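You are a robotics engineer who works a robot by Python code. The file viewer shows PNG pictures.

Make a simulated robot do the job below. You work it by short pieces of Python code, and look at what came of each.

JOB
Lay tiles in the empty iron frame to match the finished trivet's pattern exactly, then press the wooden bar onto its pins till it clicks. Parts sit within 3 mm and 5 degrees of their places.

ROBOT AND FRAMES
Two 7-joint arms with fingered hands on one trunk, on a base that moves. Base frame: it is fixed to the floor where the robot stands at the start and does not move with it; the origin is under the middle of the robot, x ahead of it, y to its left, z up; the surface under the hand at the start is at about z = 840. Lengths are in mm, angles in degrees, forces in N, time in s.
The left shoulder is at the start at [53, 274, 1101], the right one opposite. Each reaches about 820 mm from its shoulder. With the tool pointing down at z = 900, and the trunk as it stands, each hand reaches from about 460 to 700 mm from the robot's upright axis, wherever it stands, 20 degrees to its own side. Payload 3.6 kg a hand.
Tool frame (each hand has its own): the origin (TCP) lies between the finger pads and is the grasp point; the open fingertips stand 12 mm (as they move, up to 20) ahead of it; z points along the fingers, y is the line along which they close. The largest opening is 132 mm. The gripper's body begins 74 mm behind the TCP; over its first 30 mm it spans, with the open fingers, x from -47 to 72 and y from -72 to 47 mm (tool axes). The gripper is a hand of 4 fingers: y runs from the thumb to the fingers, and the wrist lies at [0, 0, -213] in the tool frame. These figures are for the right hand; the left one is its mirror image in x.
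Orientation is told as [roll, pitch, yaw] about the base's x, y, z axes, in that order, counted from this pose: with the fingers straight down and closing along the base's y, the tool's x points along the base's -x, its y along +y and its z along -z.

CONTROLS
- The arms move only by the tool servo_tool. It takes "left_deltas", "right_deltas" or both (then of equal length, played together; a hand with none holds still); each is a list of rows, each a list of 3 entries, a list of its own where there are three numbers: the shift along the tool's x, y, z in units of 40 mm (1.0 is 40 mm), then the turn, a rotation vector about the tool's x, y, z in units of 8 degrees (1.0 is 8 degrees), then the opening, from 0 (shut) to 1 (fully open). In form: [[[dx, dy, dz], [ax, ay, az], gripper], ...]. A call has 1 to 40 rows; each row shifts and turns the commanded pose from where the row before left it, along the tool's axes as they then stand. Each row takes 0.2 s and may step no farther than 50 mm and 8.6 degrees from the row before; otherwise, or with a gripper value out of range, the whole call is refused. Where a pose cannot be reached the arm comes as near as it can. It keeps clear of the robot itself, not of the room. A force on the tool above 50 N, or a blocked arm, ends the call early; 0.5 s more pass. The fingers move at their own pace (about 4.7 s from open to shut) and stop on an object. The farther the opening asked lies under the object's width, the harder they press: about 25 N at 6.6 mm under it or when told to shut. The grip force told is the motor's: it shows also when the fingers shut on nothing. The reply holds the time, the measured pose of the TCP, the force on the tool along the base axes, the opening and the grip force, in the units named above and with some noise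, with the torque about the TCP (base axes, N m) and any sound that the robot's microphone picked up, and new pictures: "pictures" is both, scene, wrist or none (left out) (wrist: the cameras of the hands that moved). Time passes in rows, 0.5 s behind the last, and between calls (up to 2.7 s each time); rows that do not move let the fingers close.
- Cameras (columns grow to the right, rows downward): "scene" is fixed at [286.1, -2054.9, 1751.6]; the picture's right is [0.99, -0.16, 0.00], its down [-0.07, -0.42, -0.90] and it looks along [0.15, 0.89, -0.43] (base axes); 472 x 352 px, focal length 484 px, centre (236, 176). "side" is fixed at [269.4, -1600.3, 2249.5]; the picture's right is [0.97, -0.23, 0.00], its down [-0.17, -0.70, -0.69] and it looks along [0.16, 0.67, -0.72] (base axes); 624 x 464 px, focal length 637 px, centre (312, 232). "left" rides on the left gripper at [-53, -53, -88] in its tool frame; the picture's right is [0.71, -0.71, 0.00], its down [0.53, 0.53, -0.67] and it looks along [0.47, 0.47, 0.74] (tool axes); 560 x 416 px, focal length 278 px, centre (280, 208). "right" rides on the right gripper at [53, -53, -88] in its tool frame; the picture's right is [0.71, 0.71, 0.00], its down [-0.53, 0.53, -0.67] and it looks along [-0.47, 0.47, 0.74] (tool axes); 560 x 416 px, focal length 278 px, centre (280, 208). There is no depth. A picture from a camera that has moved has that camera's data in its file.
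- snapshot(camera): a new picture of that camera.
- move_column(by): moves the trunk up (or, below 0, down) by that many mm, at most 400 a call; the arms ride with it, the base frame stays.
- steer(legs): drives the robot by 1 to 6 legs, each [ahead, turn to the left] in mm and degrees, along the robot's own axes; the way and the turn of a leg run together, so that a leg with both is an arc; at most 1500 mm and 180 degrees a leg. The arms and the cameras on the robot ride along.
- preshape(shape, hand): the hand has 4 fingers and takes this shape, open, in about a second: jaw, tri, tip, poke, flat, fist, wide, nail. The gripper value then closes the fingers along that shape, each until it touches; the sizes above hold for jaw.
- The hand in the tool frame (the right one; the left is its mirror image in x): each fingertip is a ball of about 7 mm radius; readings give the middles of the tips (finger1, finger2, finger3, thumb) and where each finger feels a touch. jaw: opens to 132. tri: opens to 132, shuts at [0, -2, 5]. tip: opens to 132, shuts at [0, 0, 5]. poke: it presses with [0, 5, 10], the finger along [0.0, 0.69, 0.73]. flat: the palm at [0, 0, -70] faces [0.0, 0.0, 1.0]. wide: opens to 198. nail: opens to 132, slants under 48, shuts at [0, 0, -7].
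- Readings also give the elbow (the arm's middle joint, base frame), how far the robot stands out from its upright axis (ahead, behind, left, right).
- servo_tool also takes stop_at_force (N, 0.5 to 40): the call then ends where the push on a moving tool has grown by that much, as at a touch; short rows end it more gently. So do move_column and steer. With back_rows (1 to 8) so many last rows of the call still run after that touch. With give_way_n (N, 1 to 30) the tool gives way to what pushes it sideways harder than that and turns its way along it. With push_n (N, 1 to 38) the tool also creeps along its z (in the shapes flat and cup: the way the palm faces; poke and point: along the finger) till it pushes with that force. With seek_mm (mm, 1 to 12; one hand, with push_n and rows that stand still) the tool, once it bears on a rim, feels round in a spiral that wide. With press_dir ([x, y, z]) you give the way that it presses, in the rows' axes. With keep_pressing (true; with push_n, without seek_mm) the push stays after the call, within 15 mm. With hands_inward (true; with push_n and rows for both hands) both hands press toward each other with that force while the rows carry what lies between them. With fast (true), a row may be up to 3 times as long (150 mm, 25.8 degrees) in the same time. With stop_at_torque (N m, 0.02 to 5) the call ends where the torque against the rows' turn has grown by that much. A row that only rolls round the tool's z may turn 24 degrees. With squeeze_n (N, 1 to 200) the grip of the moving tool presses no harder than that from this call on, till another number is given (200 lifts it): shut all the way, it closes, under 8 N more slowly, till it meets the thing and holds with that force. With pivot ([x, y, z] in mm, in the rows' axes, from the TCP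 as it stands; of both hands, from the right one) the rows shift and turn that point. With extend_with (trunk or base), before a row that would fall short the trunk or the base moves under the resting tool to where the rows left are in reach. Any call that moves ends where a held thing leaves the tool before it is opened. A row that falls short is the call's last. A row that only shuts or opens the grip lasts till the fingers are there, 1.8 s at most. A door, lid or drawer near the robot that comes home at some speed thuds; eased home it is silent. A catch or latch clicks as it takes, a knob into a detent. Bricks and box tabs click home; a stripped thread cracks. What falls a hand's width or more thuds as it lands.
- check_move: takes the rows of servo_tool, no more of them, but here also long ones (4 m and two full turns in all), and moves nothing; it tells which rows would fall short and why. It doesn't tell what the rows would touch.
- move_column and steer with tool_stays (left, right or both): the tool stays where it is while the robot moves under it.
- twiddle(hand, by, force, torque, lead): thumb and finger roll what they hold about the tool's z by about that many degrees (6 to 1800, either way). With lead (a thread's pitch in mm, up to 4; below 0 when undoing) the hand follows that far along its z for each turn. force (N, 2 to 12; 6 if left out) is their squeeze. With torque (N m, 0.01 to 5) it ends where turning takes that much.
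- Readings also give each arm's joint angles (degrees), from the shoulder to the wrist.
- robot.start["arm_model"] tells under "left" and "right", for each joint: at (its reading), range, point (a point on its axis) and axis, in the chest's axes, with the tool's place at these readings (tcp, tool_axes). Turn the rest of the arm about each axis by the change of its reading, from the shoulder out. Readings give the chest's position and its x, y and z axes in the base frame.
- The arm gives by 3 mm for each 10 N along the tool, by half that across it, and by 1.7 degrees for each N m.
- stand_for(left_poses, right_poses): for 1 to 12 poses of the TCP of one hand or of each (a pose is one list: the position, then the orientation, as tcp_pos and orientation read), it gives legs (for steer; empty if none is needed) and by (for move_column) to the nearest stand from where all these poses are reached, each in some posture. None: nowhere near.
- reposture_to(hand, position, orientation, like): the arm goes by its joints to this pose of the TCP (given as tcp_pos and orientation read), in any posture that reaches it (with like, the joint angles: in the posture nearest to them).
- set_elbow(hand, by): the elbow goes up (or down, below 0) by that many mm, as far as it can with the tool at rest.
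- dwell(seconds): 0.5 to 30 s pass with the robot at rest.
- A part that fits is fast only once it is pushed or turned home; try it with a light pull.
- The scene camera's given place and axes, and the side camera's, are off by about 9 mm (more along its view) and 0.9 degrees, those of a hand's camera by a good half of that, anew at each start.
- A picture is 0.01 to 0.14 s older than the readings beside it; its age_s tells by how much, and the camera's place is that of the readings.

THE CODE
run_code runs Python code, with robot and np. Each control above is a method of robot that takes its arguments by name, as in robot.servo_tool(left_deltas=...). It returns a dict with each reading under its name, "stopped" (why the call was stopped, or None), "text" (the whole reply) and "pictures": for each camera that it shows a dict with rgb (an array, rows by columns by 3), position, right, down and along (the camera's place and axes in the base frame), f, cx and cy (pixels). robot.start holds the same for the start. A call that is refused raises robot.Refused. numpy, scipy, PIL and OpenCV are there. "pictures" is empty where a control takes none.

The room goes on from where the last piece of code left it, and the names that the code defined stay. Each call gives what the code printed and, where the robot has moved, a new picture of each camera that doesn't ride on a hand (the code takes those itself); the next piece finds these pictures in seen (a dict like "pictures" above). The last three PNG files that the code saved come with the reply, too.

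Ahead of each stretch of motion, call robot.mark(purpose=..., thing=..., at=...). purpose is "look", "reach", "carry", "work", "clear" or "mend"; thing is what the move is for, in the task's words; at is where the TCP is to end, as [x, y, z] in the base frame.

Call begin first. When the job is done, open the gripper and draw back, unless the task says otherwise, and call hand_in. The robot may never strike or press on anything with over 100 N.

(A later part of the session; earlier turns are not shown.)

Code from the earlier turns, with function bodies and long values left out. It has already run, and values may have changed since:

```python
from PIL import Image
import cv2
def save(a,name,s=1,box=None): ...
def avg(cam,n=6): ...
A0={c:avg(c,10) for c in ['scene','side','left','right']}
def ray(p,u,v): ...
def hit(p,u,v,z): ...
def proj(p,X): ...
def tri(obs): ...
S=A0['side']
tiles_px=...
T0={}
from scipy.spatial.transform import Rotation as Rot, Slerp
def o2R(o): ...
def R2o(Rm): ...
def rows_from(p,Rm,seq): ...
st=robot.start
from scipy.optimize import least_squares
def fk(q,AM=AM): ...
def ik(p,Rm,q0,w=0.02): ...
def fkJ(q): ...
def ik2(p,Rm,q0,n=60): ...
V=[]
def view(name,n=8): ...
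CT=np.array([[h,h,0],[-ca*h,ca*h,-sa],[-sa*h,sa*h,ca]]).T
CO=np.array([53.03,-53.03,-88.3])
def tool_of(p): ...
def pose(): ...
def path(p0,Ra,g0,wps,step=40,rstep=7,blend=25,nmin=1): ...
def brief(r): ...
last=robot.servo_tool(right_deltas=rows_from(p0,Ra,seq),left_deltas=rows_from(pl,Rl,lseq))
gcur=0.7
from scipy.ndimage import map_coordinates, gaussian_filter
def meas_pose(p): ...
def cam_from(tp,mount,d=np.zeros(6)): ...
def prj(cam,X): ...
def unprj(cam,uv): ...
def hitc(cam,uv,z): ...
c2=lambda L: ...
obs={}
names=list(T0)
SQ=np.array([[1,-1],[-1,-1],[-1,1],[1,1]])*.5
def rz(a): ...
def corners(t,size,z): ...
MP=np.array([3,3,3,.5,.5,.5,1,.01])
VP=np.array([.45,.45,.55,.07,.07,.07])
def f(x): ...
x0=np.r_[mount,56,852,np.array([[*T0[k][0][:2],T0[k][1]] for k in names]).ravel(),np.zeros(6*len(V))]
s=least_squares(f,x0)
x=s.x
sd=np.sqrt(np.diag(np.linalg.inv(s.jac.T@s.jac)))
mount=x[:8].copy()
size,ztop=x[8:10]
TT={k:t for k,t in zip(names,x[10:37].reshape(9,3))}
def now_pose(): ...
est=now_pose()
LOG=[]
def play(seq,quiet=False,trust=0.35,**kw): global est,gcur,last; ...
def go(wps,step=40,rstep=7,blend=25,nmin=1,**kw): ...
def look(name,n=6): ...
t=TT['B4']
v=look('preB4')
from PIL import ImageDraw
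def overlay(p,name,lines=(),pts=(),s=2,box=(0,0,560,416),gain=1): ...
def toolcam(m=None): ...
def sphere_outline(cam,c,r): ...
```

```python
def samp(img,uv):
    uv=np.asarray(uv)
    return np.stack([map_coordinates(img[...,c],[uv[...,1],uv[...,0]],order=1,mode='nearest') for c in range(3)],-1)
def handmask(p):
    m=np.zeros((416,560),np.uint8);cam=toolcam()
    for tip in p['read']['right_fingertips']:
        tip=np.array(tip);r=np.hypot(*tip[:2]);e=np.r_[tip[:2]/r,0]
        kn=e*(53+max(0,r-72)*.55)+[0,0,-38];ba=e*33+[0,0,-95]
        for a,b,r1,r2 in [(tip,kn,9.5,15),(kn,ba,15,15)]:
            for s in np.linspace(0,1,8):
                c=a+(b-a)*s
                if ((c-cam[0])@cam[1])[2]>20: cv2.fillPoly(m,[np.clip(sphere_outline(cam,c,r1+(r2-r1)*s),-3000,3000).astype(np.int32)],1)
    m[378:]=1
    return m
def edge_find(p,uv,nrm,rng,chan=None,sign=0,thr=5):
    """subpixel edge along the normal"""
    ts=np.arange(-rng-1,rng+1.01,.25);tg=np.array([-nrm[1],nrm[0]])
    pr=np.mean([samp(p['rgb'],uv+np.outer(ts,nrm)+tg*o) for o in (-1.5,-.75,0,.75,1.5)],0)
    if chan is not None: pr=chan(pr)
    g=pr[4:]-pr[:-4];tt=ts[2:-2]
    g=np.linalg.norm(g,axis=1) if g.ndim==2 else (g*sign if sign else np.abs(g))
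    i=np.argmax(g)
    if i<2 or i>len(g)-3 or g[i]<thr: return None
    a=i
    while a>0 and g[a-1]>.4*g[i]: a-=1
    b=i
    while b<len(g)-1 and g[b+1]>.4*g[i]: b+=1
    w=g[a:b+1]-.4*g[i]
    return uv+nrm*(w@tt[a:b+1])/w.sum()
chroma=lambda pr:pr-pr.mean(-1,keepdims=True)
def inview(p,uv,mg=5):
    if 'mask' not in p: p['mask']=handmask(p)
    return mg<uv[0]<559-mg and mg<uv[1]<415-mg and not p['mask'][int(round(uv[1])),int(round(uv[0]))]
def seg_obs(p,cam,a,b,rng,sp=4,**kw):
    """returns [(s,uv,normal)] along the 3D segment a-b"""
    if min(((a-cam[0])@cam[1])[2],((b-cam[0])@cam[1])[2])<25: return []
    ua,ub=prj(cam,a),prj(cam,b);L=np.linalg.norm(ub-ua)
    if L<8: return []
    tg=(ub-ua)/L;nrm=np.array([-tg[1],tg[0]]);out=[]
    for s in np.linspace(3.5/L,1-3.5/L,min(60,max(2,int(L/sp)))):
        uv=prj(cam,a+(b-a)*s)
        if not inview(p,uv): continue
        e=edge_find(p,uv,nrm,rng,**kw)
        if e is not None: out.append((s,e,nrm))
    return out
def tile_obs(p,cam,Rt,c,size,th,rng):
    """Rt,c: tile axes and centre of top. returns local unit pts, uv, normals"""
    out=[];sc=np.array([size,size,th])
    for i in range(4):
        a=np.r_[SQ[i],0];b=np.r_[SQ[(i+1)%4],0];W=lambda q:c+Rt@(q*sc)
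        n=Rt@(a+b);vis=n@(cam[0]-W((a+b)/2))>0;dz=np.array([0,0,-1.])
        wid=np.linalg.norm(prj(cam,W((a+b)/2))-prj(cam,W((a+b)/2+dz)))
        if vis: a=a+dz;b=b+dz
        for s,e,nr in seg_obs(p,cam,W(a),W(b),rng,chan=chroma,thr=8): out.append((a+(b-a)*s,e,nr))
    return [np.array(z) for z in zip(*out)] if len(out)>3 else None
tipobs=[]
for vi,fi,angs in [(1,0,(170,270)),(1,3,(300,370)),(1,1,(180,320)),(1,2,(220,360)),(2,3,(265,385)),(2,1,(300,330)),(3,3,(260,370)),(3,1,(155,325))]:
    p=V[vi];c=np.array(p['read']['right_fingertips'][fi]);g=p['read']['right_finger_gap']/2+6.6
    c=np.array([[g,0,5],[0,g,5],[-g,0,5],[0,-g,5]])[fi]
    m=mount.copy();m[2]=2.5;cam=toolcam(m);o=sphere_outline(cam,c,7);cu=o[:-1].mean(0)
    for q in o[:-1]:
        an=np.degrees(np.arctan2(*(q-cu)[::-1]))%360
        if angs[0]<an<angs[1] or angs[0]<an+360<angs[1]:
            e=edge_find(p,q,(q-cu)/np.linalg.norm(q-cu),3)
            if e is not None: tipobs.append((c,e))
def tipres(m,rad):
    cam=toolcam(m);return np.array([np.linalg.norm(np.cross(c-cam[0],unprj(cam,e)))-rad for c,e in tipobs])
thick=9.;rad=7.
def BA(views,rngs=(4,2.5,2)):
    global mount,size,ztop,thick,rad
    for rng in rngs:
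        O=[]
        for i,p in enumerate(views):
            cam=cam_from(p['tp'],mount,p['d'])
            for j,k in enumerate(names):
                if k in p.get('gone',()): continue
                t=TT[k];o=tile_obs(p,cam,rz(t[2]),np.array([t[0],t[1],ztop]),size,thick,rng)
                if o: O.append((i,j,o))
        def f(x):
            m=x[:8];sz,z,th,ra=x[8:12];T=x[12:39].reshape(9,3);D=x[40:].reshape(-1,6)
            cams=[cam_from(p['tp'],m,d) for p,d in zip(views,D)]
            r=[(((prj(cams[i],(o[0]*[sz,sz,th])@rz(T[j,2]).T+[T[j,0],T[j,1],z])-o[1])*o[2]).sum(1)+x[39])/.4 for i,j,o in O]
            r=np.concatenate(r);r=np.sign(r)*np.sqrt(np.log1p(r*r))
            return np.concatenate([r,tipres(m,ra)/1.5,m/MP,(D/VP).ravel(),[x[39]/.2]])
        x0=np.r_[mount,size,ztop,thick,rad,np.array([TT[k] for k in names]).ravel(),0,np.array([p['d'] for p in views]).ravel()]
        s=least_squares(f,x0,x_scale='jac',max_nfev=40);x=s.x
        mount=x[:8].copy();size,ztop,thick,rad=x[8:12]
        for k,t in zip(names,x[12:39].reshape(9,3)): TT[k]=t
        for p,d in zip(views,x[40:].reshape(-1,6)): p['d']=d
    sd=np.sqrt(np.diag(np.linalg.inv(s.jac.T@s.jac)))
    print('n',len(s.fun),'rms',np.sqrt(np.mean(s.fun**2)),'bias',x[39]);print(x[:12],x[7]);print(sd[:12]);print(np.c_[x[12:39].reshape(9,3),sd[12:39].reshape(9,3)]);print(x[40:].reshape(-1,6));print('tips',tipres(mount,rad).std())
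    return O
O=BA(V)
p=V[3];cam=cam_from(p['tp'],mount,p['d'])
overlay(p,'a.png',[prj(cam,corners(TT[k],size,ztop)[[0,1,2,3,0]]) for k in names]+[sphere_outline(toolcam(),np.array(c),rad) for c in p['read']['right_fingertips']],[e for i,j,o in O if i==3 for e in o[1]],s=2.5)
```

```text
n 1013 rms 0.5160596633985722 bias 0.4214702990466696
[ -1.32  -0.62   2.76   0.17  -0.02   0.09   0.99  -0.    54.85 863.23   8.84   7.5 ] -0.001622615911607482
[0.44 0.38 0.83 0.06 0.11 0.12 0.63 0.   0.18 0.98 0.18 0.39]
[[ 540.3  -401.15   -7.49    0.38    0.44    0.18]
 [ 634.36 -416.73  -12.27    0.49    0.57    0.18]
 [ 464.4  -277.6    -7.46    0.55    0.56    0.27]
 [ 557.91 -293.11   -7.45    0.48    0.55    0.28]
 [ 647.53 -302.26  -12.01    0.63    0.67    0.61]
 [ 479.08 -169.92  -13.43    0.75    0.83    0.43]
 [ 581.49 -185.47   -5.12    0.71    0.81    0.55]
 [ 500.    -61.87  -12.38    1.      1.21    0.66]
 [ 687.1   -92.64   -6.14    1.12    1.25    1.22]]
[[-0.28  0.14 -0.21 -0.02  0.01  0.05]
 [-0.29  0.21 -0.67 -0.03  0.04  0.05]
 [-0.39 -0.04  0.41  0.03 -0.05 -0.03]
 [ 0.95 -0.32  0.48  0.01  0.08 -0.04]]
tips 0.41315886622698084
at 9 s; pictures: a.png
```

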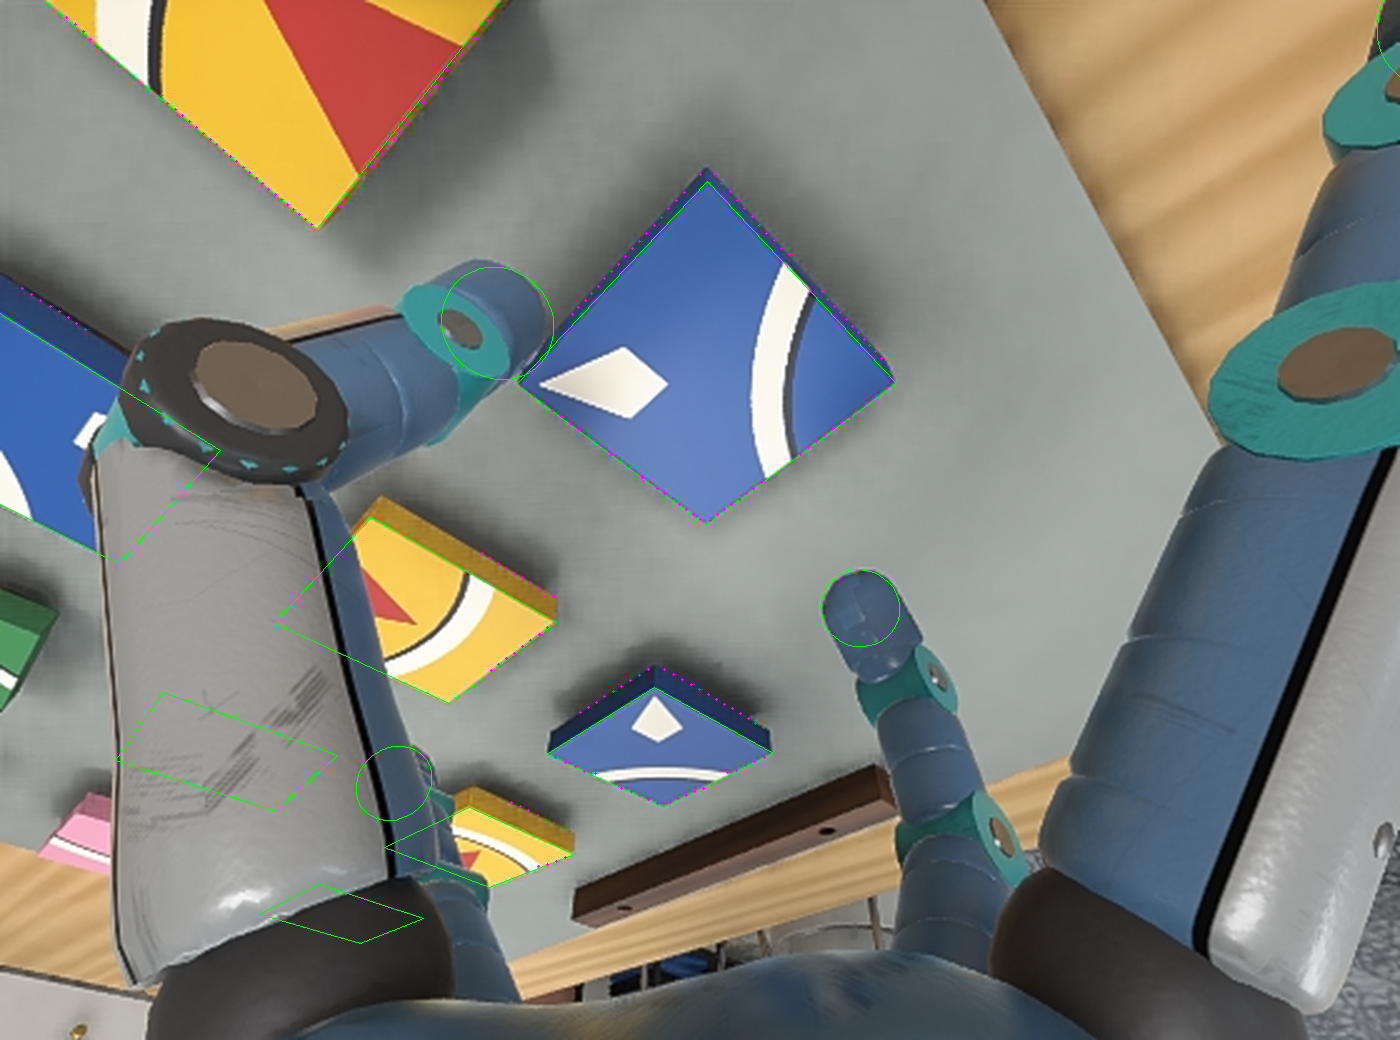

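```python
def vcam(p): return cam_from(p['tp'],mount,p['d'])
def tric(rays):
    A=np.zeros((3,3));b=np.zeros(3)
    for o,d in rays:
        M=np.eye(3)-np.outer(d,d);A+=M;b+=M@o
    X=np.linalg.solve(A,b);return X,np.array([np.linalg.norm(np.cross(X-o,d)) for o,d in rays])
vr=lambda i,u,v:(vcam(V[i])[0],unprj(vcam(V[i]),(u/2-.5,v/2-.5)))
print('tray corner',tric([vr(0,838,464),vr(2,568,648)]))
print('bar holes',tric([vr(0,680,285),vr(1,755,171),vr(2,725.5,455),vr(3,661,664.5)]),tric([vr(0,742,381.5),vr(1,803,287.5),vr(2,625.5,556.5),vr(3,500,726.5)]))
def fixcam(p,pts,uv):
    def mk(x):
        q=dict(p);Q=Rot.from_rotvec(x[3:],degrees=True).as_matrix();q['position']=p['position']+x[:3]
        for k in ['right','down','along']: q[k]=Q@p[k]
        return q
    s=least_squares(lambda x:np.r_[(proj(mk(x),pts)-uv).ravel()/.4,x[:3]/6,x[3:]/.7],np.zeros(6));print(s.x,np.abs(s.fun).mean())
    return mk(s.x)
cs={'Y1':(321,141),'B1':(613,129),'Y2':(320,259),'R':(485,251),'B2':(330,384),'Y3':(487,379),'B3':(633,365),'B4':(497,515),'Y4':(660,506)}
S2=fixcam(S,np.array([[*TT[k][:2],ztop] for k in cs]),np.array([(210+u/5,155+v/5) for u,v in cs.values()]))
print('frame corner',tric([vr(0,290,122),(S2['position'],ray(S2,215+523/6,285+99/6))]))
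for n,(u,v) in dict(f1=(109,99),f2=(523,99),f3=(510,436),f4=(63,433),pin1=(119,137),pin2=(89,359)).items(): print(n,hit(S2,215+u/6,285+v/6,858))
save(V[0]['rgb'],'a.png',7,(80,0,240,80))
save(V[1]['rgb'],'b.png',7,(0,0,160,100))
save(V[0]['rgb'],'c.png',7,(0,0,90,170))
```

```text
tray corner (array([386.03,  25.56, 849.77]), array([1.15, 1.15]))
bar holes (array([ 374.99, -267.94,  861.43]), array([0.22, 0.75, 0.47, 0.52])) (array([ 394.63, -150.43,  861.5 ]), array([0.73, 0.71, 0.75, 0.57]))
[ 0.91  4.25  0.78 -0.02 -0.15  0.55] 0.3243968404718239
frame corner (array([ 487.54, -542.9 ,  850.64]), array([0.3, 0.3]))
f1 [ 302.5  -506.44  858.  ]
f2 [ 486.68 -548.26  858.  ]
f3 [ 443.15 -722.06  858.  ]
f4 [ 258.62 -678.57  858.  ]
pin1 [ 303.89 -528.85  858.  ]
pin2 [ 274.44 -644.07  858.  ]
at 9 s; pictures: a.png, b.png, c.png
```

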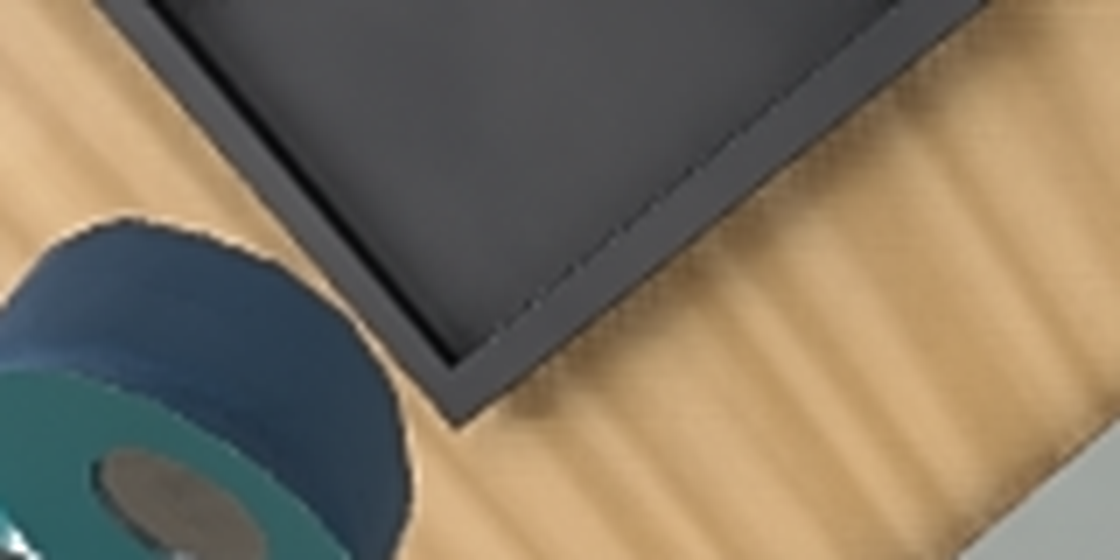

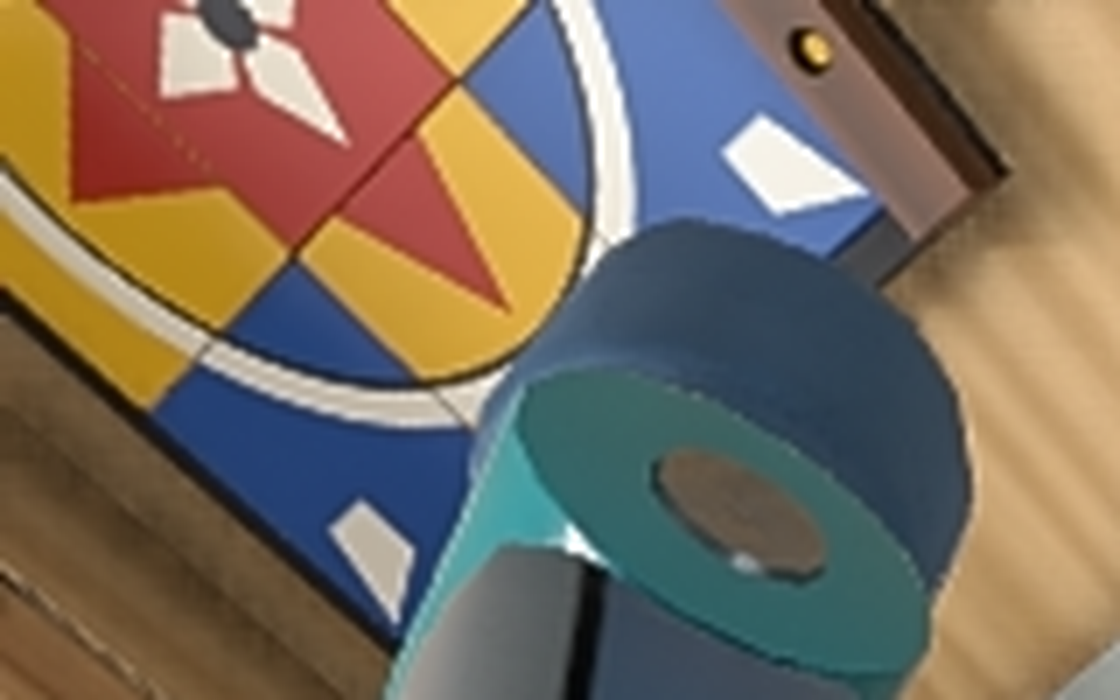

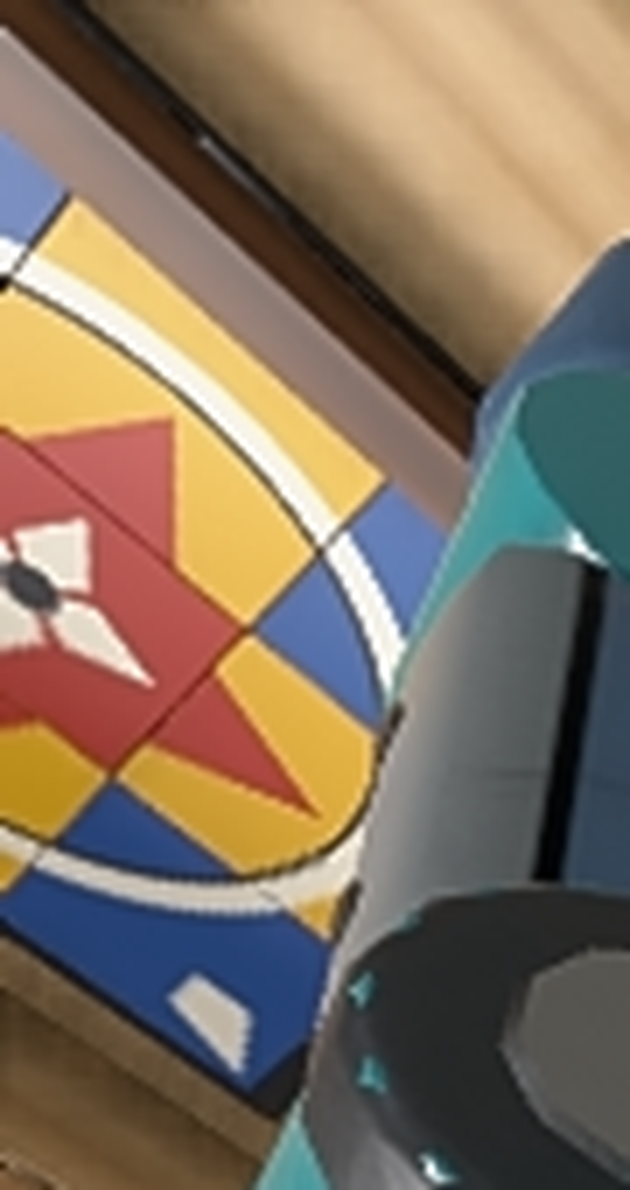

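```python
c0=hitc(vcam(V[0]),(594/2-.5,20/2-.5),850);c1=hitc(vcam(V[0]),(838/2-.5,464/2-.5),850);print(c0,c1)
tr=np.array([c0[0],c0[1],np.degrees(np.arctan2(*(c1-c0)[1::-1]))-90,850])
for rng in (5,3):
    Ob=[]
    for p in V:
        cam=vcam(p);W=lambda q,tr=tr:np.array(q)@rz(tr[2]).T+[tr[0],tr[1],tr[3]]
        for a,b in [((0,0,0),(0,150,0)),((0,150,0),(0,460,0)),((0,0,0),(180,0,0)),((180,0,0),(360,0,0))]:
            a=np.array(a,float);b=np.array(b,float)
            for s_,e,nr in seg_obs(p,cam,W(a),W(b),rng,chan=chroma,thr=8): Ob.append((cam,a+(b-a)*s_,e,nr))
    s=least_squares(lambda x:np.array([(prj(c,W(q,x))-e)@nr for c,q,e,nr in Ob]),tr,loss='cauchy',f_scale=.5);tr=s.x;print(tr,len(Ob),np.median(np.abs(s.fun)))
save(V[3]['rgb'],'a.png',6,(140,185,370,380))
```

```text
[ 306.69 -440.58  850.  ] [386.68  26.94 850.  ]
[ 305.9  -438.58   -9.43  846.48] 232 0.20138190660047
[ 305.93 -438.57   -9.41  846.35] 251 0.20629666534064858
at 9 s; pictures: a.png
```

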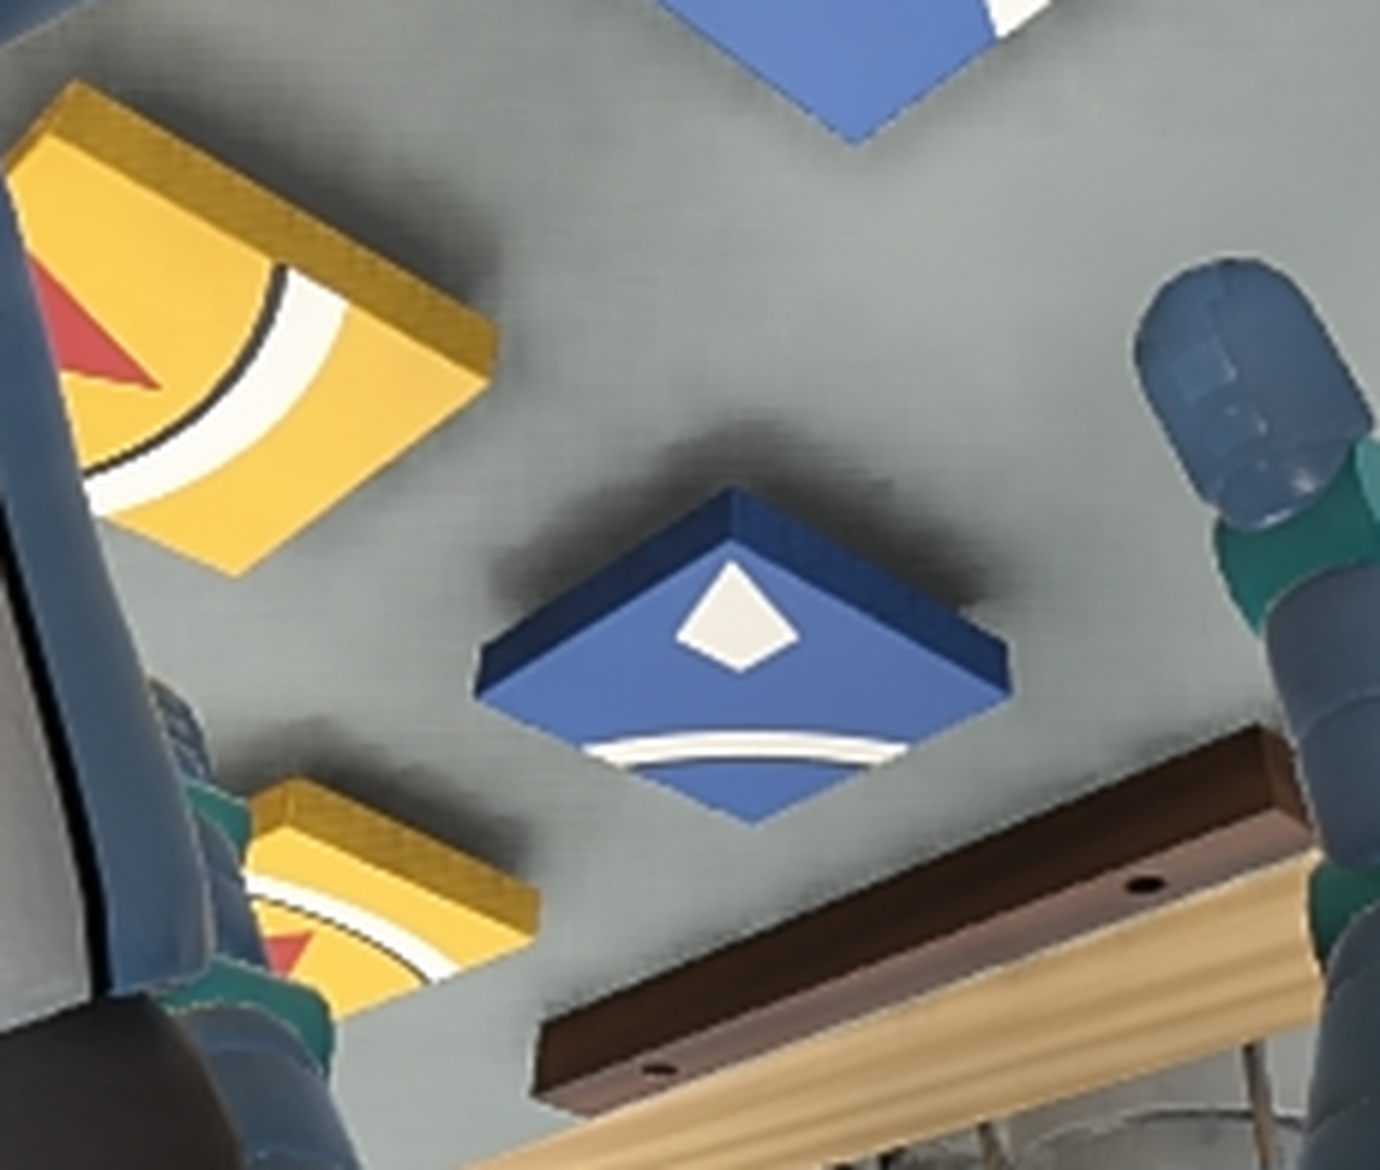

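```python
def vpose(p): return p['tp'][0]+p['d'][:3],Rot.from_rotvec(p['d'][3:],degrees=True).as_matrix()@p['tp'][1]
est=vpose(V[3]);t=TT['B4']
Rg=o2R([0,0,90+t[2]]);pg=np.array([t[0],t[1],ztop+1.2])
robot.mark(purpose='reach',thing='blue corner tile',at=pg.tolist())
go([(pg,Rg,0.48)],step=25)
v=look('atB4');save(v['rgb'],'a.png',2)
def fit_tile(p,cam,Rt,c,free=(0,1,2,5),rngs=(6,3,2),bias=.4,show=None):
    x=np.zeros(6);free=list(free)
    mk=lambda x:(Rot.from_rotvec(x[3:],degrees=True).as_matrix()@Rt,c+x[:3])
    for rng in rngs:
        o=tile_obs(p,cam,*mk(x),size,thick,rng)
        def f(y):
            xx=x.copy();xx[free]=y;Q,cc=mk(xx)
            return ((prj(cam,(o[0]*[size,size,thick])@Q.T+cc)-o[1])*o[2]).sum(1)+bias
        s=least_squares(f,x[free],loss='cauchy',f_scale=max(.4,rng/4));x[free]=s.x
    Q,cc=mk(x)
    if show:
        top=(np.c_[SQ*size,np.zeros(4)]@Q.T+cc)[[0,1,2,3,0]]
        overlay(p,show,[prj(cam,top)],o[1],s=2)
    return Q,cc,round(float(np.median(np.abs(s.fun))),2),len(s.fun)
Q,cc,e,n=fit_tile(v,vcam(v),rz(t[2]),np.array([t[0],t[1],ztop]),show='a.png')
print(cc,Rot.from_matrix(Q).as_rotvec(degrees=True),e,n,'rel',cc-v['tp'][0])
```

```text
t 9.9 stop None | tcp [ 541.18 -402.15  862.18] [-0.36 -0.23 82.66] | read [540.9, -401.7, 863.7] [-0.4, -0.2, 82.7] F [0.7, -0.2, -0.9] T [-0.02, 0.02, -0.02] gap 61.9 grip 0.0
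     right_fingertips: [[96.5, -0.6, -9.9], [-0.3, 38.0, 5.3], [-96.0, -0.2, -8.8], [-0.6, -39.0, 5.6]]
     right_joint angles: [93.4, 80.4, -111.2, 101.4, -78.3, 59.6, 42.2]
     right joints allow a turn about the tool's z of: [130.0, -210.0]
   rows 4 off target [ 0.73 -0.77 -1.49] [ 0.17 -0.41  0.17] F [0.7, -0.2, -0.9] gap 61.9 grip 0.0
[ 538.24 -402.06  862.04] [ 0.    0.   -7.38] 0.06 88 rel [-2.8  -0.13 -0.9 ]
at 10 s; pictures: scene, side, a.png
```

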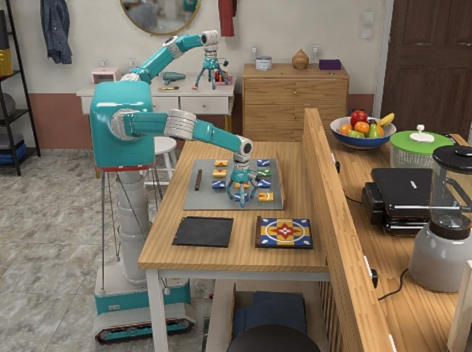

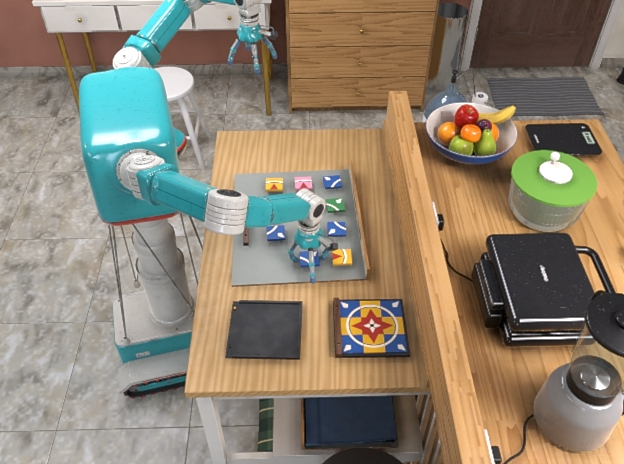

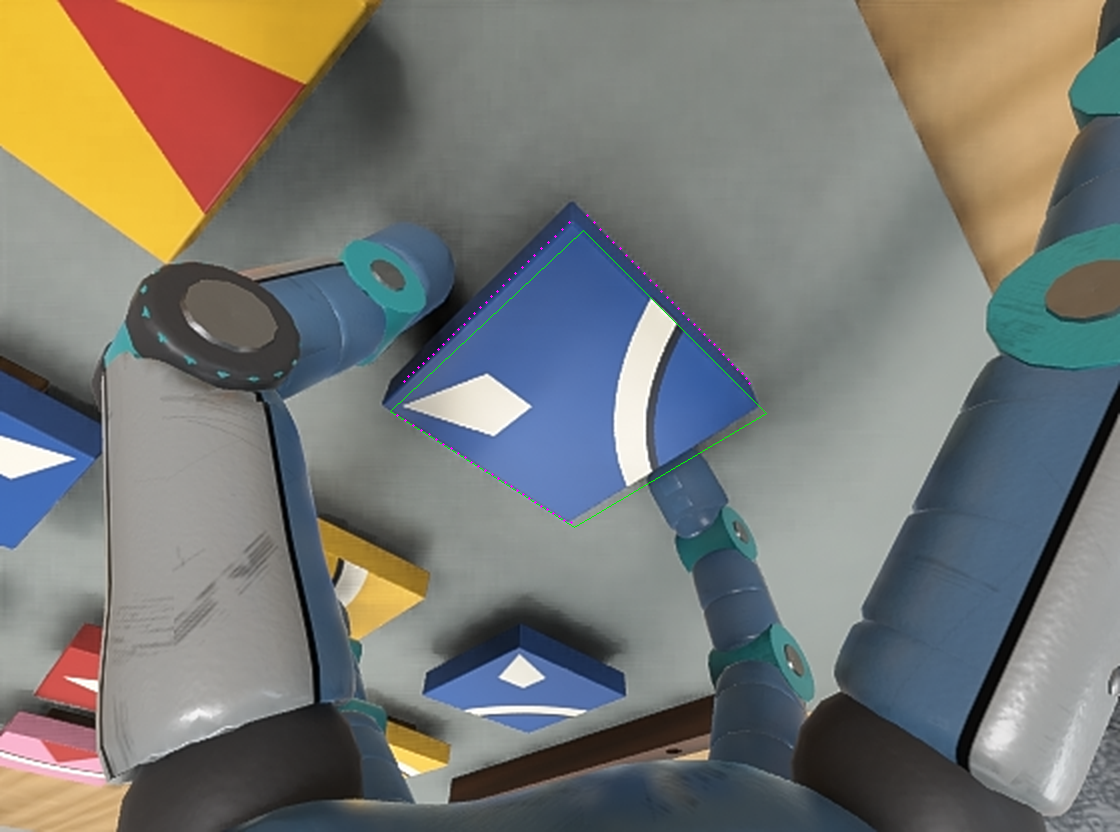

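```python
lum=lambda pr:pr.mean(-1)
sat=lambda pr:100*(pr.max(-1)-pr.min(-1))/(pr.max(-1)+15)
def tile_obs(p,cam,Rt,c,size,th,rng,bottom=True):
    out=[];sc=np.array([size,size,th]);W=lambda q:c+Rt@(q*sc);dz=np.array([0,0,-1.]);cu=prj(cam,c)
    for i in range(4):
        a=np.r_[SQ[i],0];b=np.r_[SQ[(i+1)%4],0]
        n=Rt@(a+b);vis=n@(cam[0]-W((a+b)/2))>0
        um=prj(cam,W((a+b)/2));tg=prj(cam,W(b))-prj(cam,W(a));tg/=np.linalg.norm(tg);nr=np.array([-tg[1],tg[0]])
        sg=1 if nr@(cu-um)>0 else -1
        wid=abs((um-prj(cam,W((a+b)/2+dz)))@nr)
        L=[]
        if vis:
            if bottom: L.append((a+dz,b+dz,sat,8))
            if wid>2.5: L.append((a,b,lum,6))
        else: L.append((a,b,sat,8))
        for a_,b_,ch,thr in L:
            for s,e,nr in seg_obs(p,cam,W(a_),W(b_),rng,chan=ch,sign=sg,thr=thr): out.append((a_+(b_-a_)*s,e,nr))
    return [np.array(z) for z in zip(*out)] if len(out)>3 else None
O=BA(V)
print('rel',np.r_[TT['B4'][:2],ztop]-vpose(V[4])[0])
est=vpose(V[4])
robot.mark(purpose='reach',thing='blue corner tile',at=est[0].tolist())
play([(est[0],est[1],0.3)],squeeze_n=12)
v=look('gripB4');v['gone']=['B4']
Q,cc,e,n=fit_tile(v,vcam(v),rz(t[2]),np.array([t[0],t[1],ztop]),free=range(6),bias=0,show='a.png')
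print(cc,Rot.from_matrix(Q).as_rotvec(degrees=True),e,n,'rel',cc-v['tp'][0])
```

```text
n 1587 rms 0.6019221945363054 bias -0.12012274606913446
[ -2.09  -0.28   3.58   0.17   0.11   0.13  -1.37   0.    54.97 861.56   9.02   7.45] 0.002440426739804178
[0.4  0.36 0.8  0.05 0.1  0.11 0.47 0.   0.14 0.88 0.06 0.38]
[[ 539.79 -401.13   -7.26    0.34    0.39    0.16]
 [ 634.19 -416.48  -12.32    0.41    0.52    0.15]
 [ 463.23 -276.39   -7.42    0.5     0.48    0.21]
 [ 557.38 -292.32   -7.84    0.44    0.47    0.25]
 [ 647.64 -301.81  -11.83    0.55    0.61    0.64]
 [ 478.36 -167.83  -13.58    0.71    0.67    0.39]
 [ 581.43 -183.96   -5.53    0.68    0.67    0.54]
 [ 499.48  -58.49  -12.5     0.97    0.96    0.6 ]
 [ 688.11  -90.02   -6.69    1.05    1.01    1.06]]
[[-0.29  0.22 -0.14 -0.03  0.03  0.05]
 [-0.09  0.19 -0.4   0.02  0.03 -0.01]
 [-0.24 -0.23  0.18  0.06  0.05 -0.01]
 [ 0.85 -0.72 -0.06 -0.03 -0.01 -0.07]
 [-0.22  0.53  0.43  0.06 -0.04  0.06]]
tips 0.37476648617475
rel [-1.03  0.26 -1.81]
t 11.4 stop None | tcp [ 541.14 -400.36  864.81] [-0.53 -0.53 82.71] | read [539.8, -401.4, 865.0] [-0.4, -0.6, 82.7] F [0.4, 0.8, 1.8] T [0.16, -0.03, 0.03] gap 51.1 grip 12.3
     right_mean force: [0.16, 0.27, 0.46]
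     right_fingertips: [[86.3, -0.2, -1.2], [0.4, 31.6, 5.2], [-89.1, -0.4, -4.3], [0.1, -31.4, 4.6]]
     right_touch: [-, [-0.7, 27.0, 4.9], [-89.9, -0.3, 2.3], [-0.2, -27.6, 5.3]]
     right_joint angles: [93.4, 80.5, -111.1, 101.5, -78.2, 59.6, 42.1]
     right joints allow a turn about the tool's z of: [130.0, -210.0]
   rows 1 off target [-0.3   0.54  1.48] [ 0.26 -0.08 -0.04] F [0.4, 0.8, 1.8] gap 51.1 grip 12.3
[ 539.26 -400.73  863.16] [ 0.64 -0.37 -7.34] 0.1 128 rel [-0.96  0.13 -1.66]
at 12 s; pictures: scene, side, a.png
```

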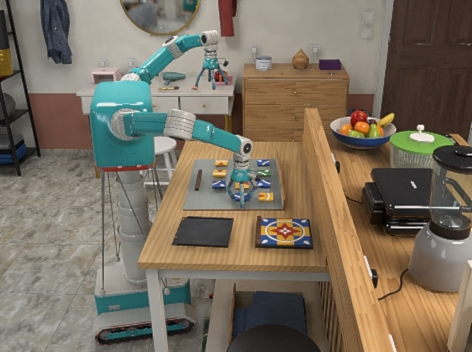

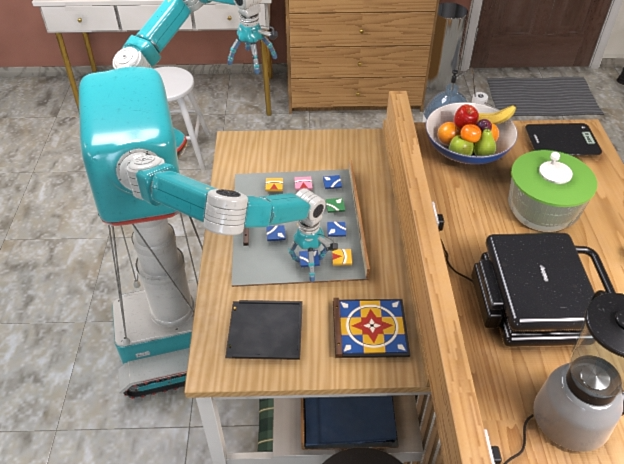

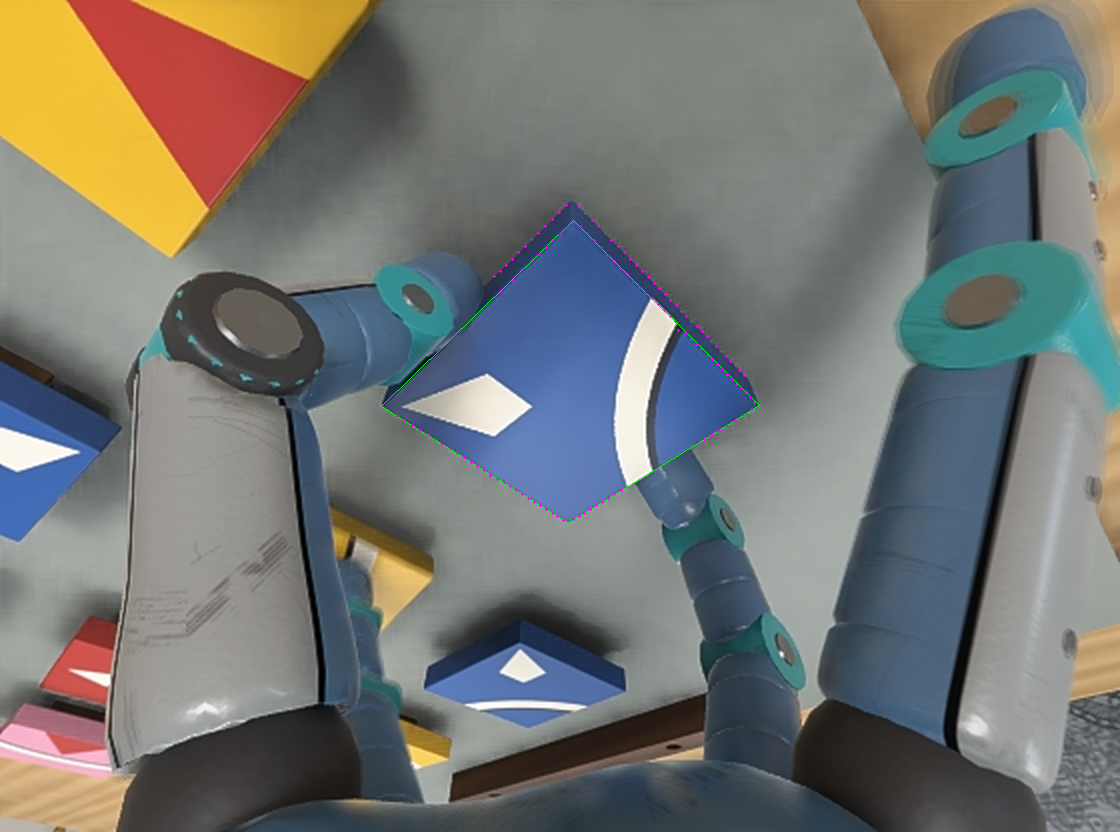

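```python
v=look('gripB4b',2);V.pop();save(v['rgb'],'b.png',1.5)
fa=-13.9
fcorner=np.array([487.3,-542.5,850.])
FU,FV=rz(fa)[:,0],rz(fa)[:,1]
tgt=fcorner-FU*(7+27.5+22)-FV*(7+27.5+2);tgt[2]=885
print(tgt)
robot.mark(purpose='carry',thing='blue corner tile',at=[tgt[0],tgt[1],857])
go([(est[0]+[0,0,40],est[1],0.3),(tgt+[25,35,15],o2R([0,0,90+fa+1]),0.3),(tgt,o2R([0,0,90+fa]),0.3)],step=35,blend=20)
v=look('overF');v['gone']=['B4']
Rh0=o2R([0,0,90]).T
Qh,ch,e,n=fit_tile(v,toolcam(),Rh0,np.array([0,0.8,1.7]),free=range(6),bias=0,show='a.png')
print(ch,Rot.from_matrix(Qh@Rh0.T).as_rotvec(degrees=True),e,n)
```

```text
[ 423.69 -564.36  885.  ]
t 14.4 stop None | tcp [ 421.86 -564.04  885.9 ] [ 0.29  0.18 76.09] | read [423.1, -564.4, 887.2] [0.4, 0.2, 76.1] F [-0.1, -0.2, 0.3] T [0.03, -0.03, 0.0] gap 51.1 grip 11.8
     right_fingertips: [[75.4, 0.0, 4.3], [0.4, 31.6, 5.2], [-82.1, 0.4, 2.3], [0.1, -31.4, 4.6]]
     right_touch: [-, [0.0, 26.4, 5.1], -, [0.2, -27.5, 5.0]]
     right_joint angles: [89.7, 110.2, -112.0, 106.1, -78.5, 63.6, 23.2]
     right joints allow a turn about the tool's z of: [140.0, -190.0]
   rows 10 off target [-1.2   0.14  1.55] [-0.1   0.38 -0.  ] F [-0.1, -0.2, 0.3] gap 51.1 grip 11.8
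[0.28 0.69 1.42] [-0.1   1.18  0.14] 0.15 128
at 14 s; pictures: scene, side, b.png, a.png
```

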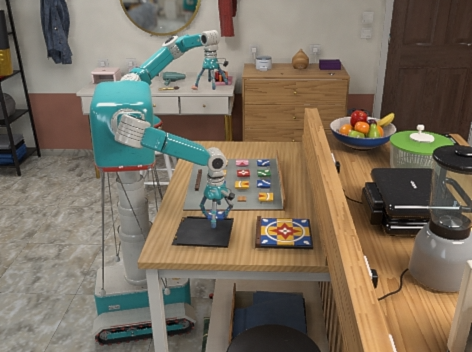

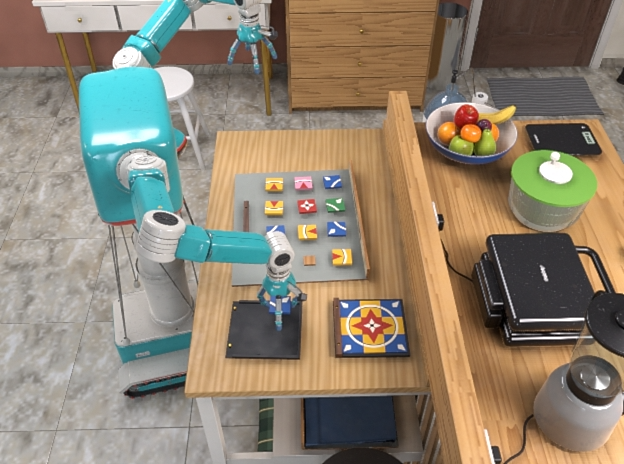

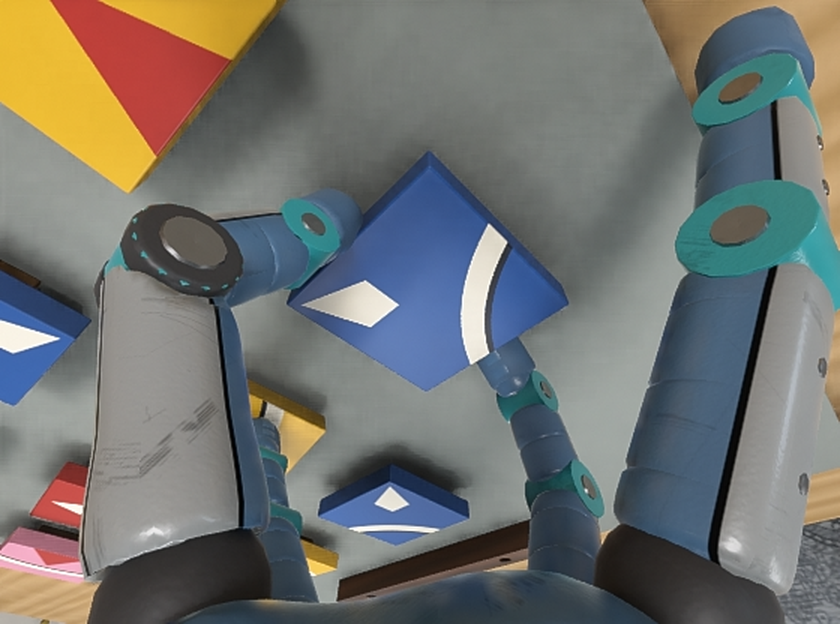

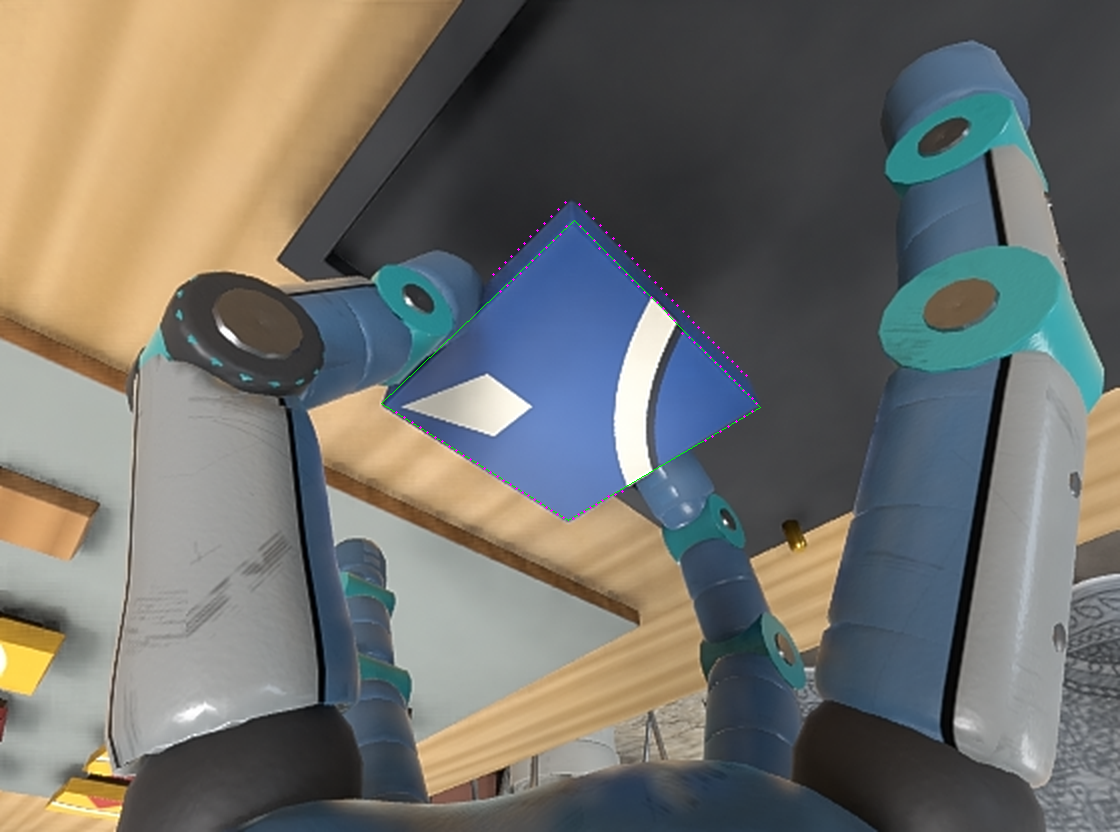

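```python
def tips_now():
    r=robot.check_move(right_deltas=[[[0,0,0],[0,0,0],gcur]])
    return (np.array(r['right fingertips at the last pose, as now bent (base frame)'])-est[0])@est[1]
for i in range(3): print(tips_now().round(0).tolist())
v2=look('tmp',2);V.pop()
save(v2['rgb'],'b.png',1.5)
overlay(V[-1],'a.png',s=3,box=(100,0,460,300),gain=2)
```

```text
[[76.0, 1.0, 4.0], [0.0, 31.0, 5.0], [-82.0, -0.0, 2.0], [0.0, -31.0, 4.0]]
[[76.0, 1.0, 4.0], [0.0, 31.0, 5.0], [-82.0, -0.0, 2.0], [0.0, -31.0, 4.0]]
[[76.0, 1.0, 4.0], [0.0, 31.0, 5.0], [-82.0, -0.0, 2.0], [0.0, -31.0, 4.0]]
at 14 s; pictures: scene, side, b.png, a.png
```

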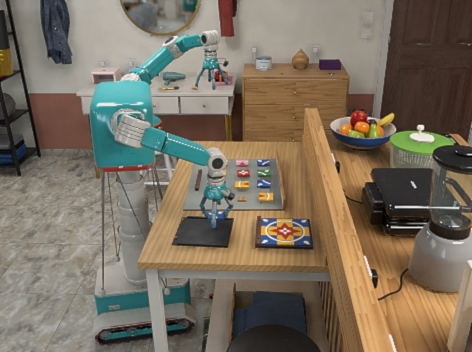

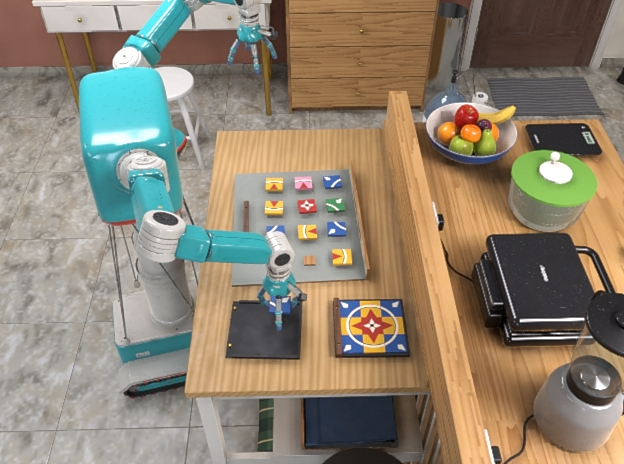

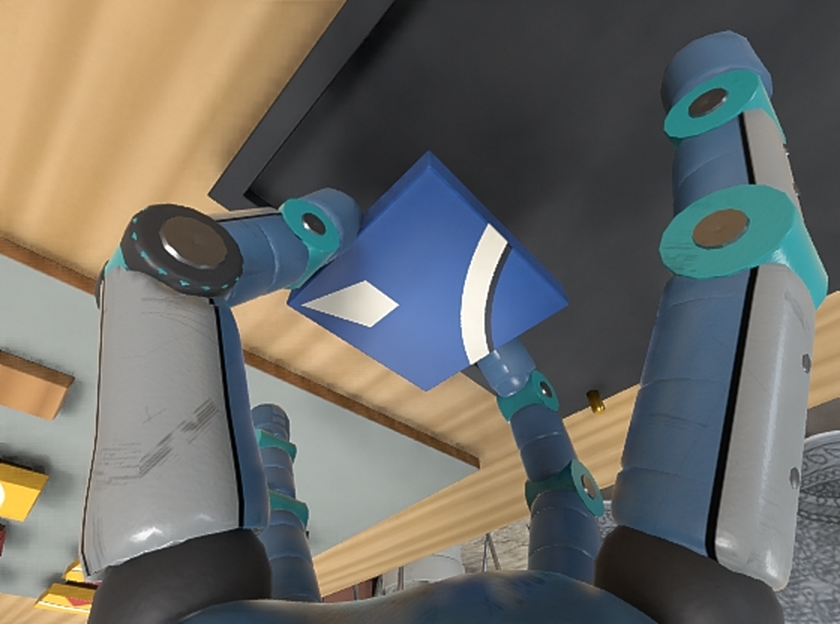

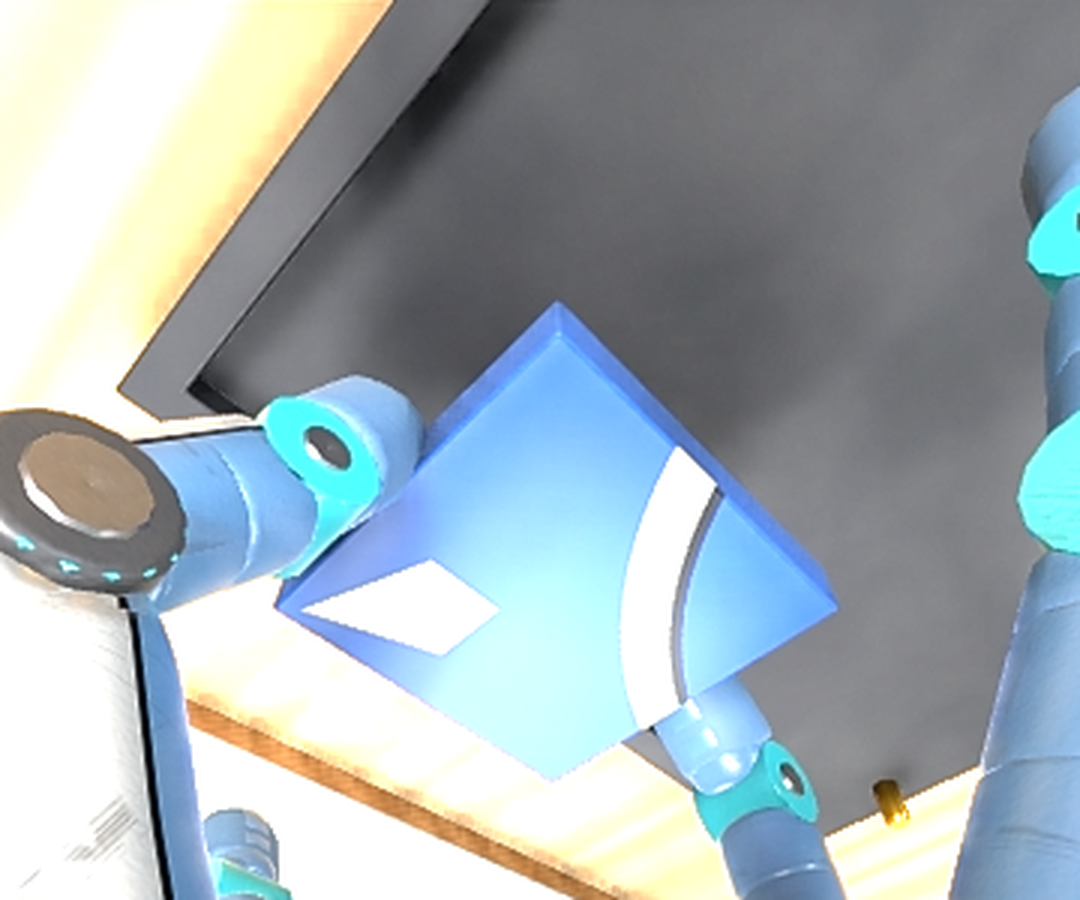

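```python
iF=len(V)-1;print([p['name'] for p in V])
vb=lambda i,u,v,s,b:(vcam(V[i])[0],unprj(vcam(V[i]),(b[0]+u/s-.5,b[1]+v/s-.5)))
oc=tric([vb(0,457,431,7,(80,0)),vb(iF,117,391,3,(100,0))]);ic=tric([vb(0,452,369,7,(80,0)),vb(iF,188,391,3,(100,0))]);print(oc,ic)
hb=lambda i,u,v,s,b,z:hitc(vcam(V[i]),(b[0]+u/s-.5,b[1]+v/s-.5),z)
for z in (850,852):
    a=hb(iF,117,391,3,(100,0),z);b=hb(iF,393,0,3,(100,0),z);c=hb(iF,622,744,3,(100,0),z)
    print(a,b,c,np.degrees(np.arctan2(*(a-b)[1::-1]))-90,np.degrees(np.arctan2(*(a-c)[1::-1])))
X=ic[0];o,d=vb(iF,203,377,3,(100,0));s_=np.linalg.norm((X-o)[:2])/np.linalg.norm(d[:2]);print('floor',o+d*s_)
print('tray corner',hitc(vcam(V[iF]),(638/2-.5,623/2-.5),846),tr)
overlay(V[-1],'a.png',s=14,box=(130,90,210,150),gain=3)
```

```text
['start', 'stand', 'way1', 'preB4', 'atB4', 'gripB4', 'overF']
(array([ 487.19, -542.41,  850.26]), array([0.11, 0.11])) (array([ 477.83, -548.09,  850.41]), array([0.03, 0.03]))
[ 487.35 -542.17  850.  ] [ 470.83 -609.05  850.  ] [ 370.89 -512.25  850.  ] -13.872487982329474 -14.407647350292425
[ 486.94 -543.56  852.  ] [ 470.7  -609.33  852.  ] [ 372.41 -514.13  852.  ] -13.872487982329474 -14.407647350292494
floor [ 477.19 -547.97  844.63]
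tray corner [ 307.29 -440.12  846.  ] [ 305.93 -438.57   -9.41  846.35]
at 14 s; pictures: a.png
```

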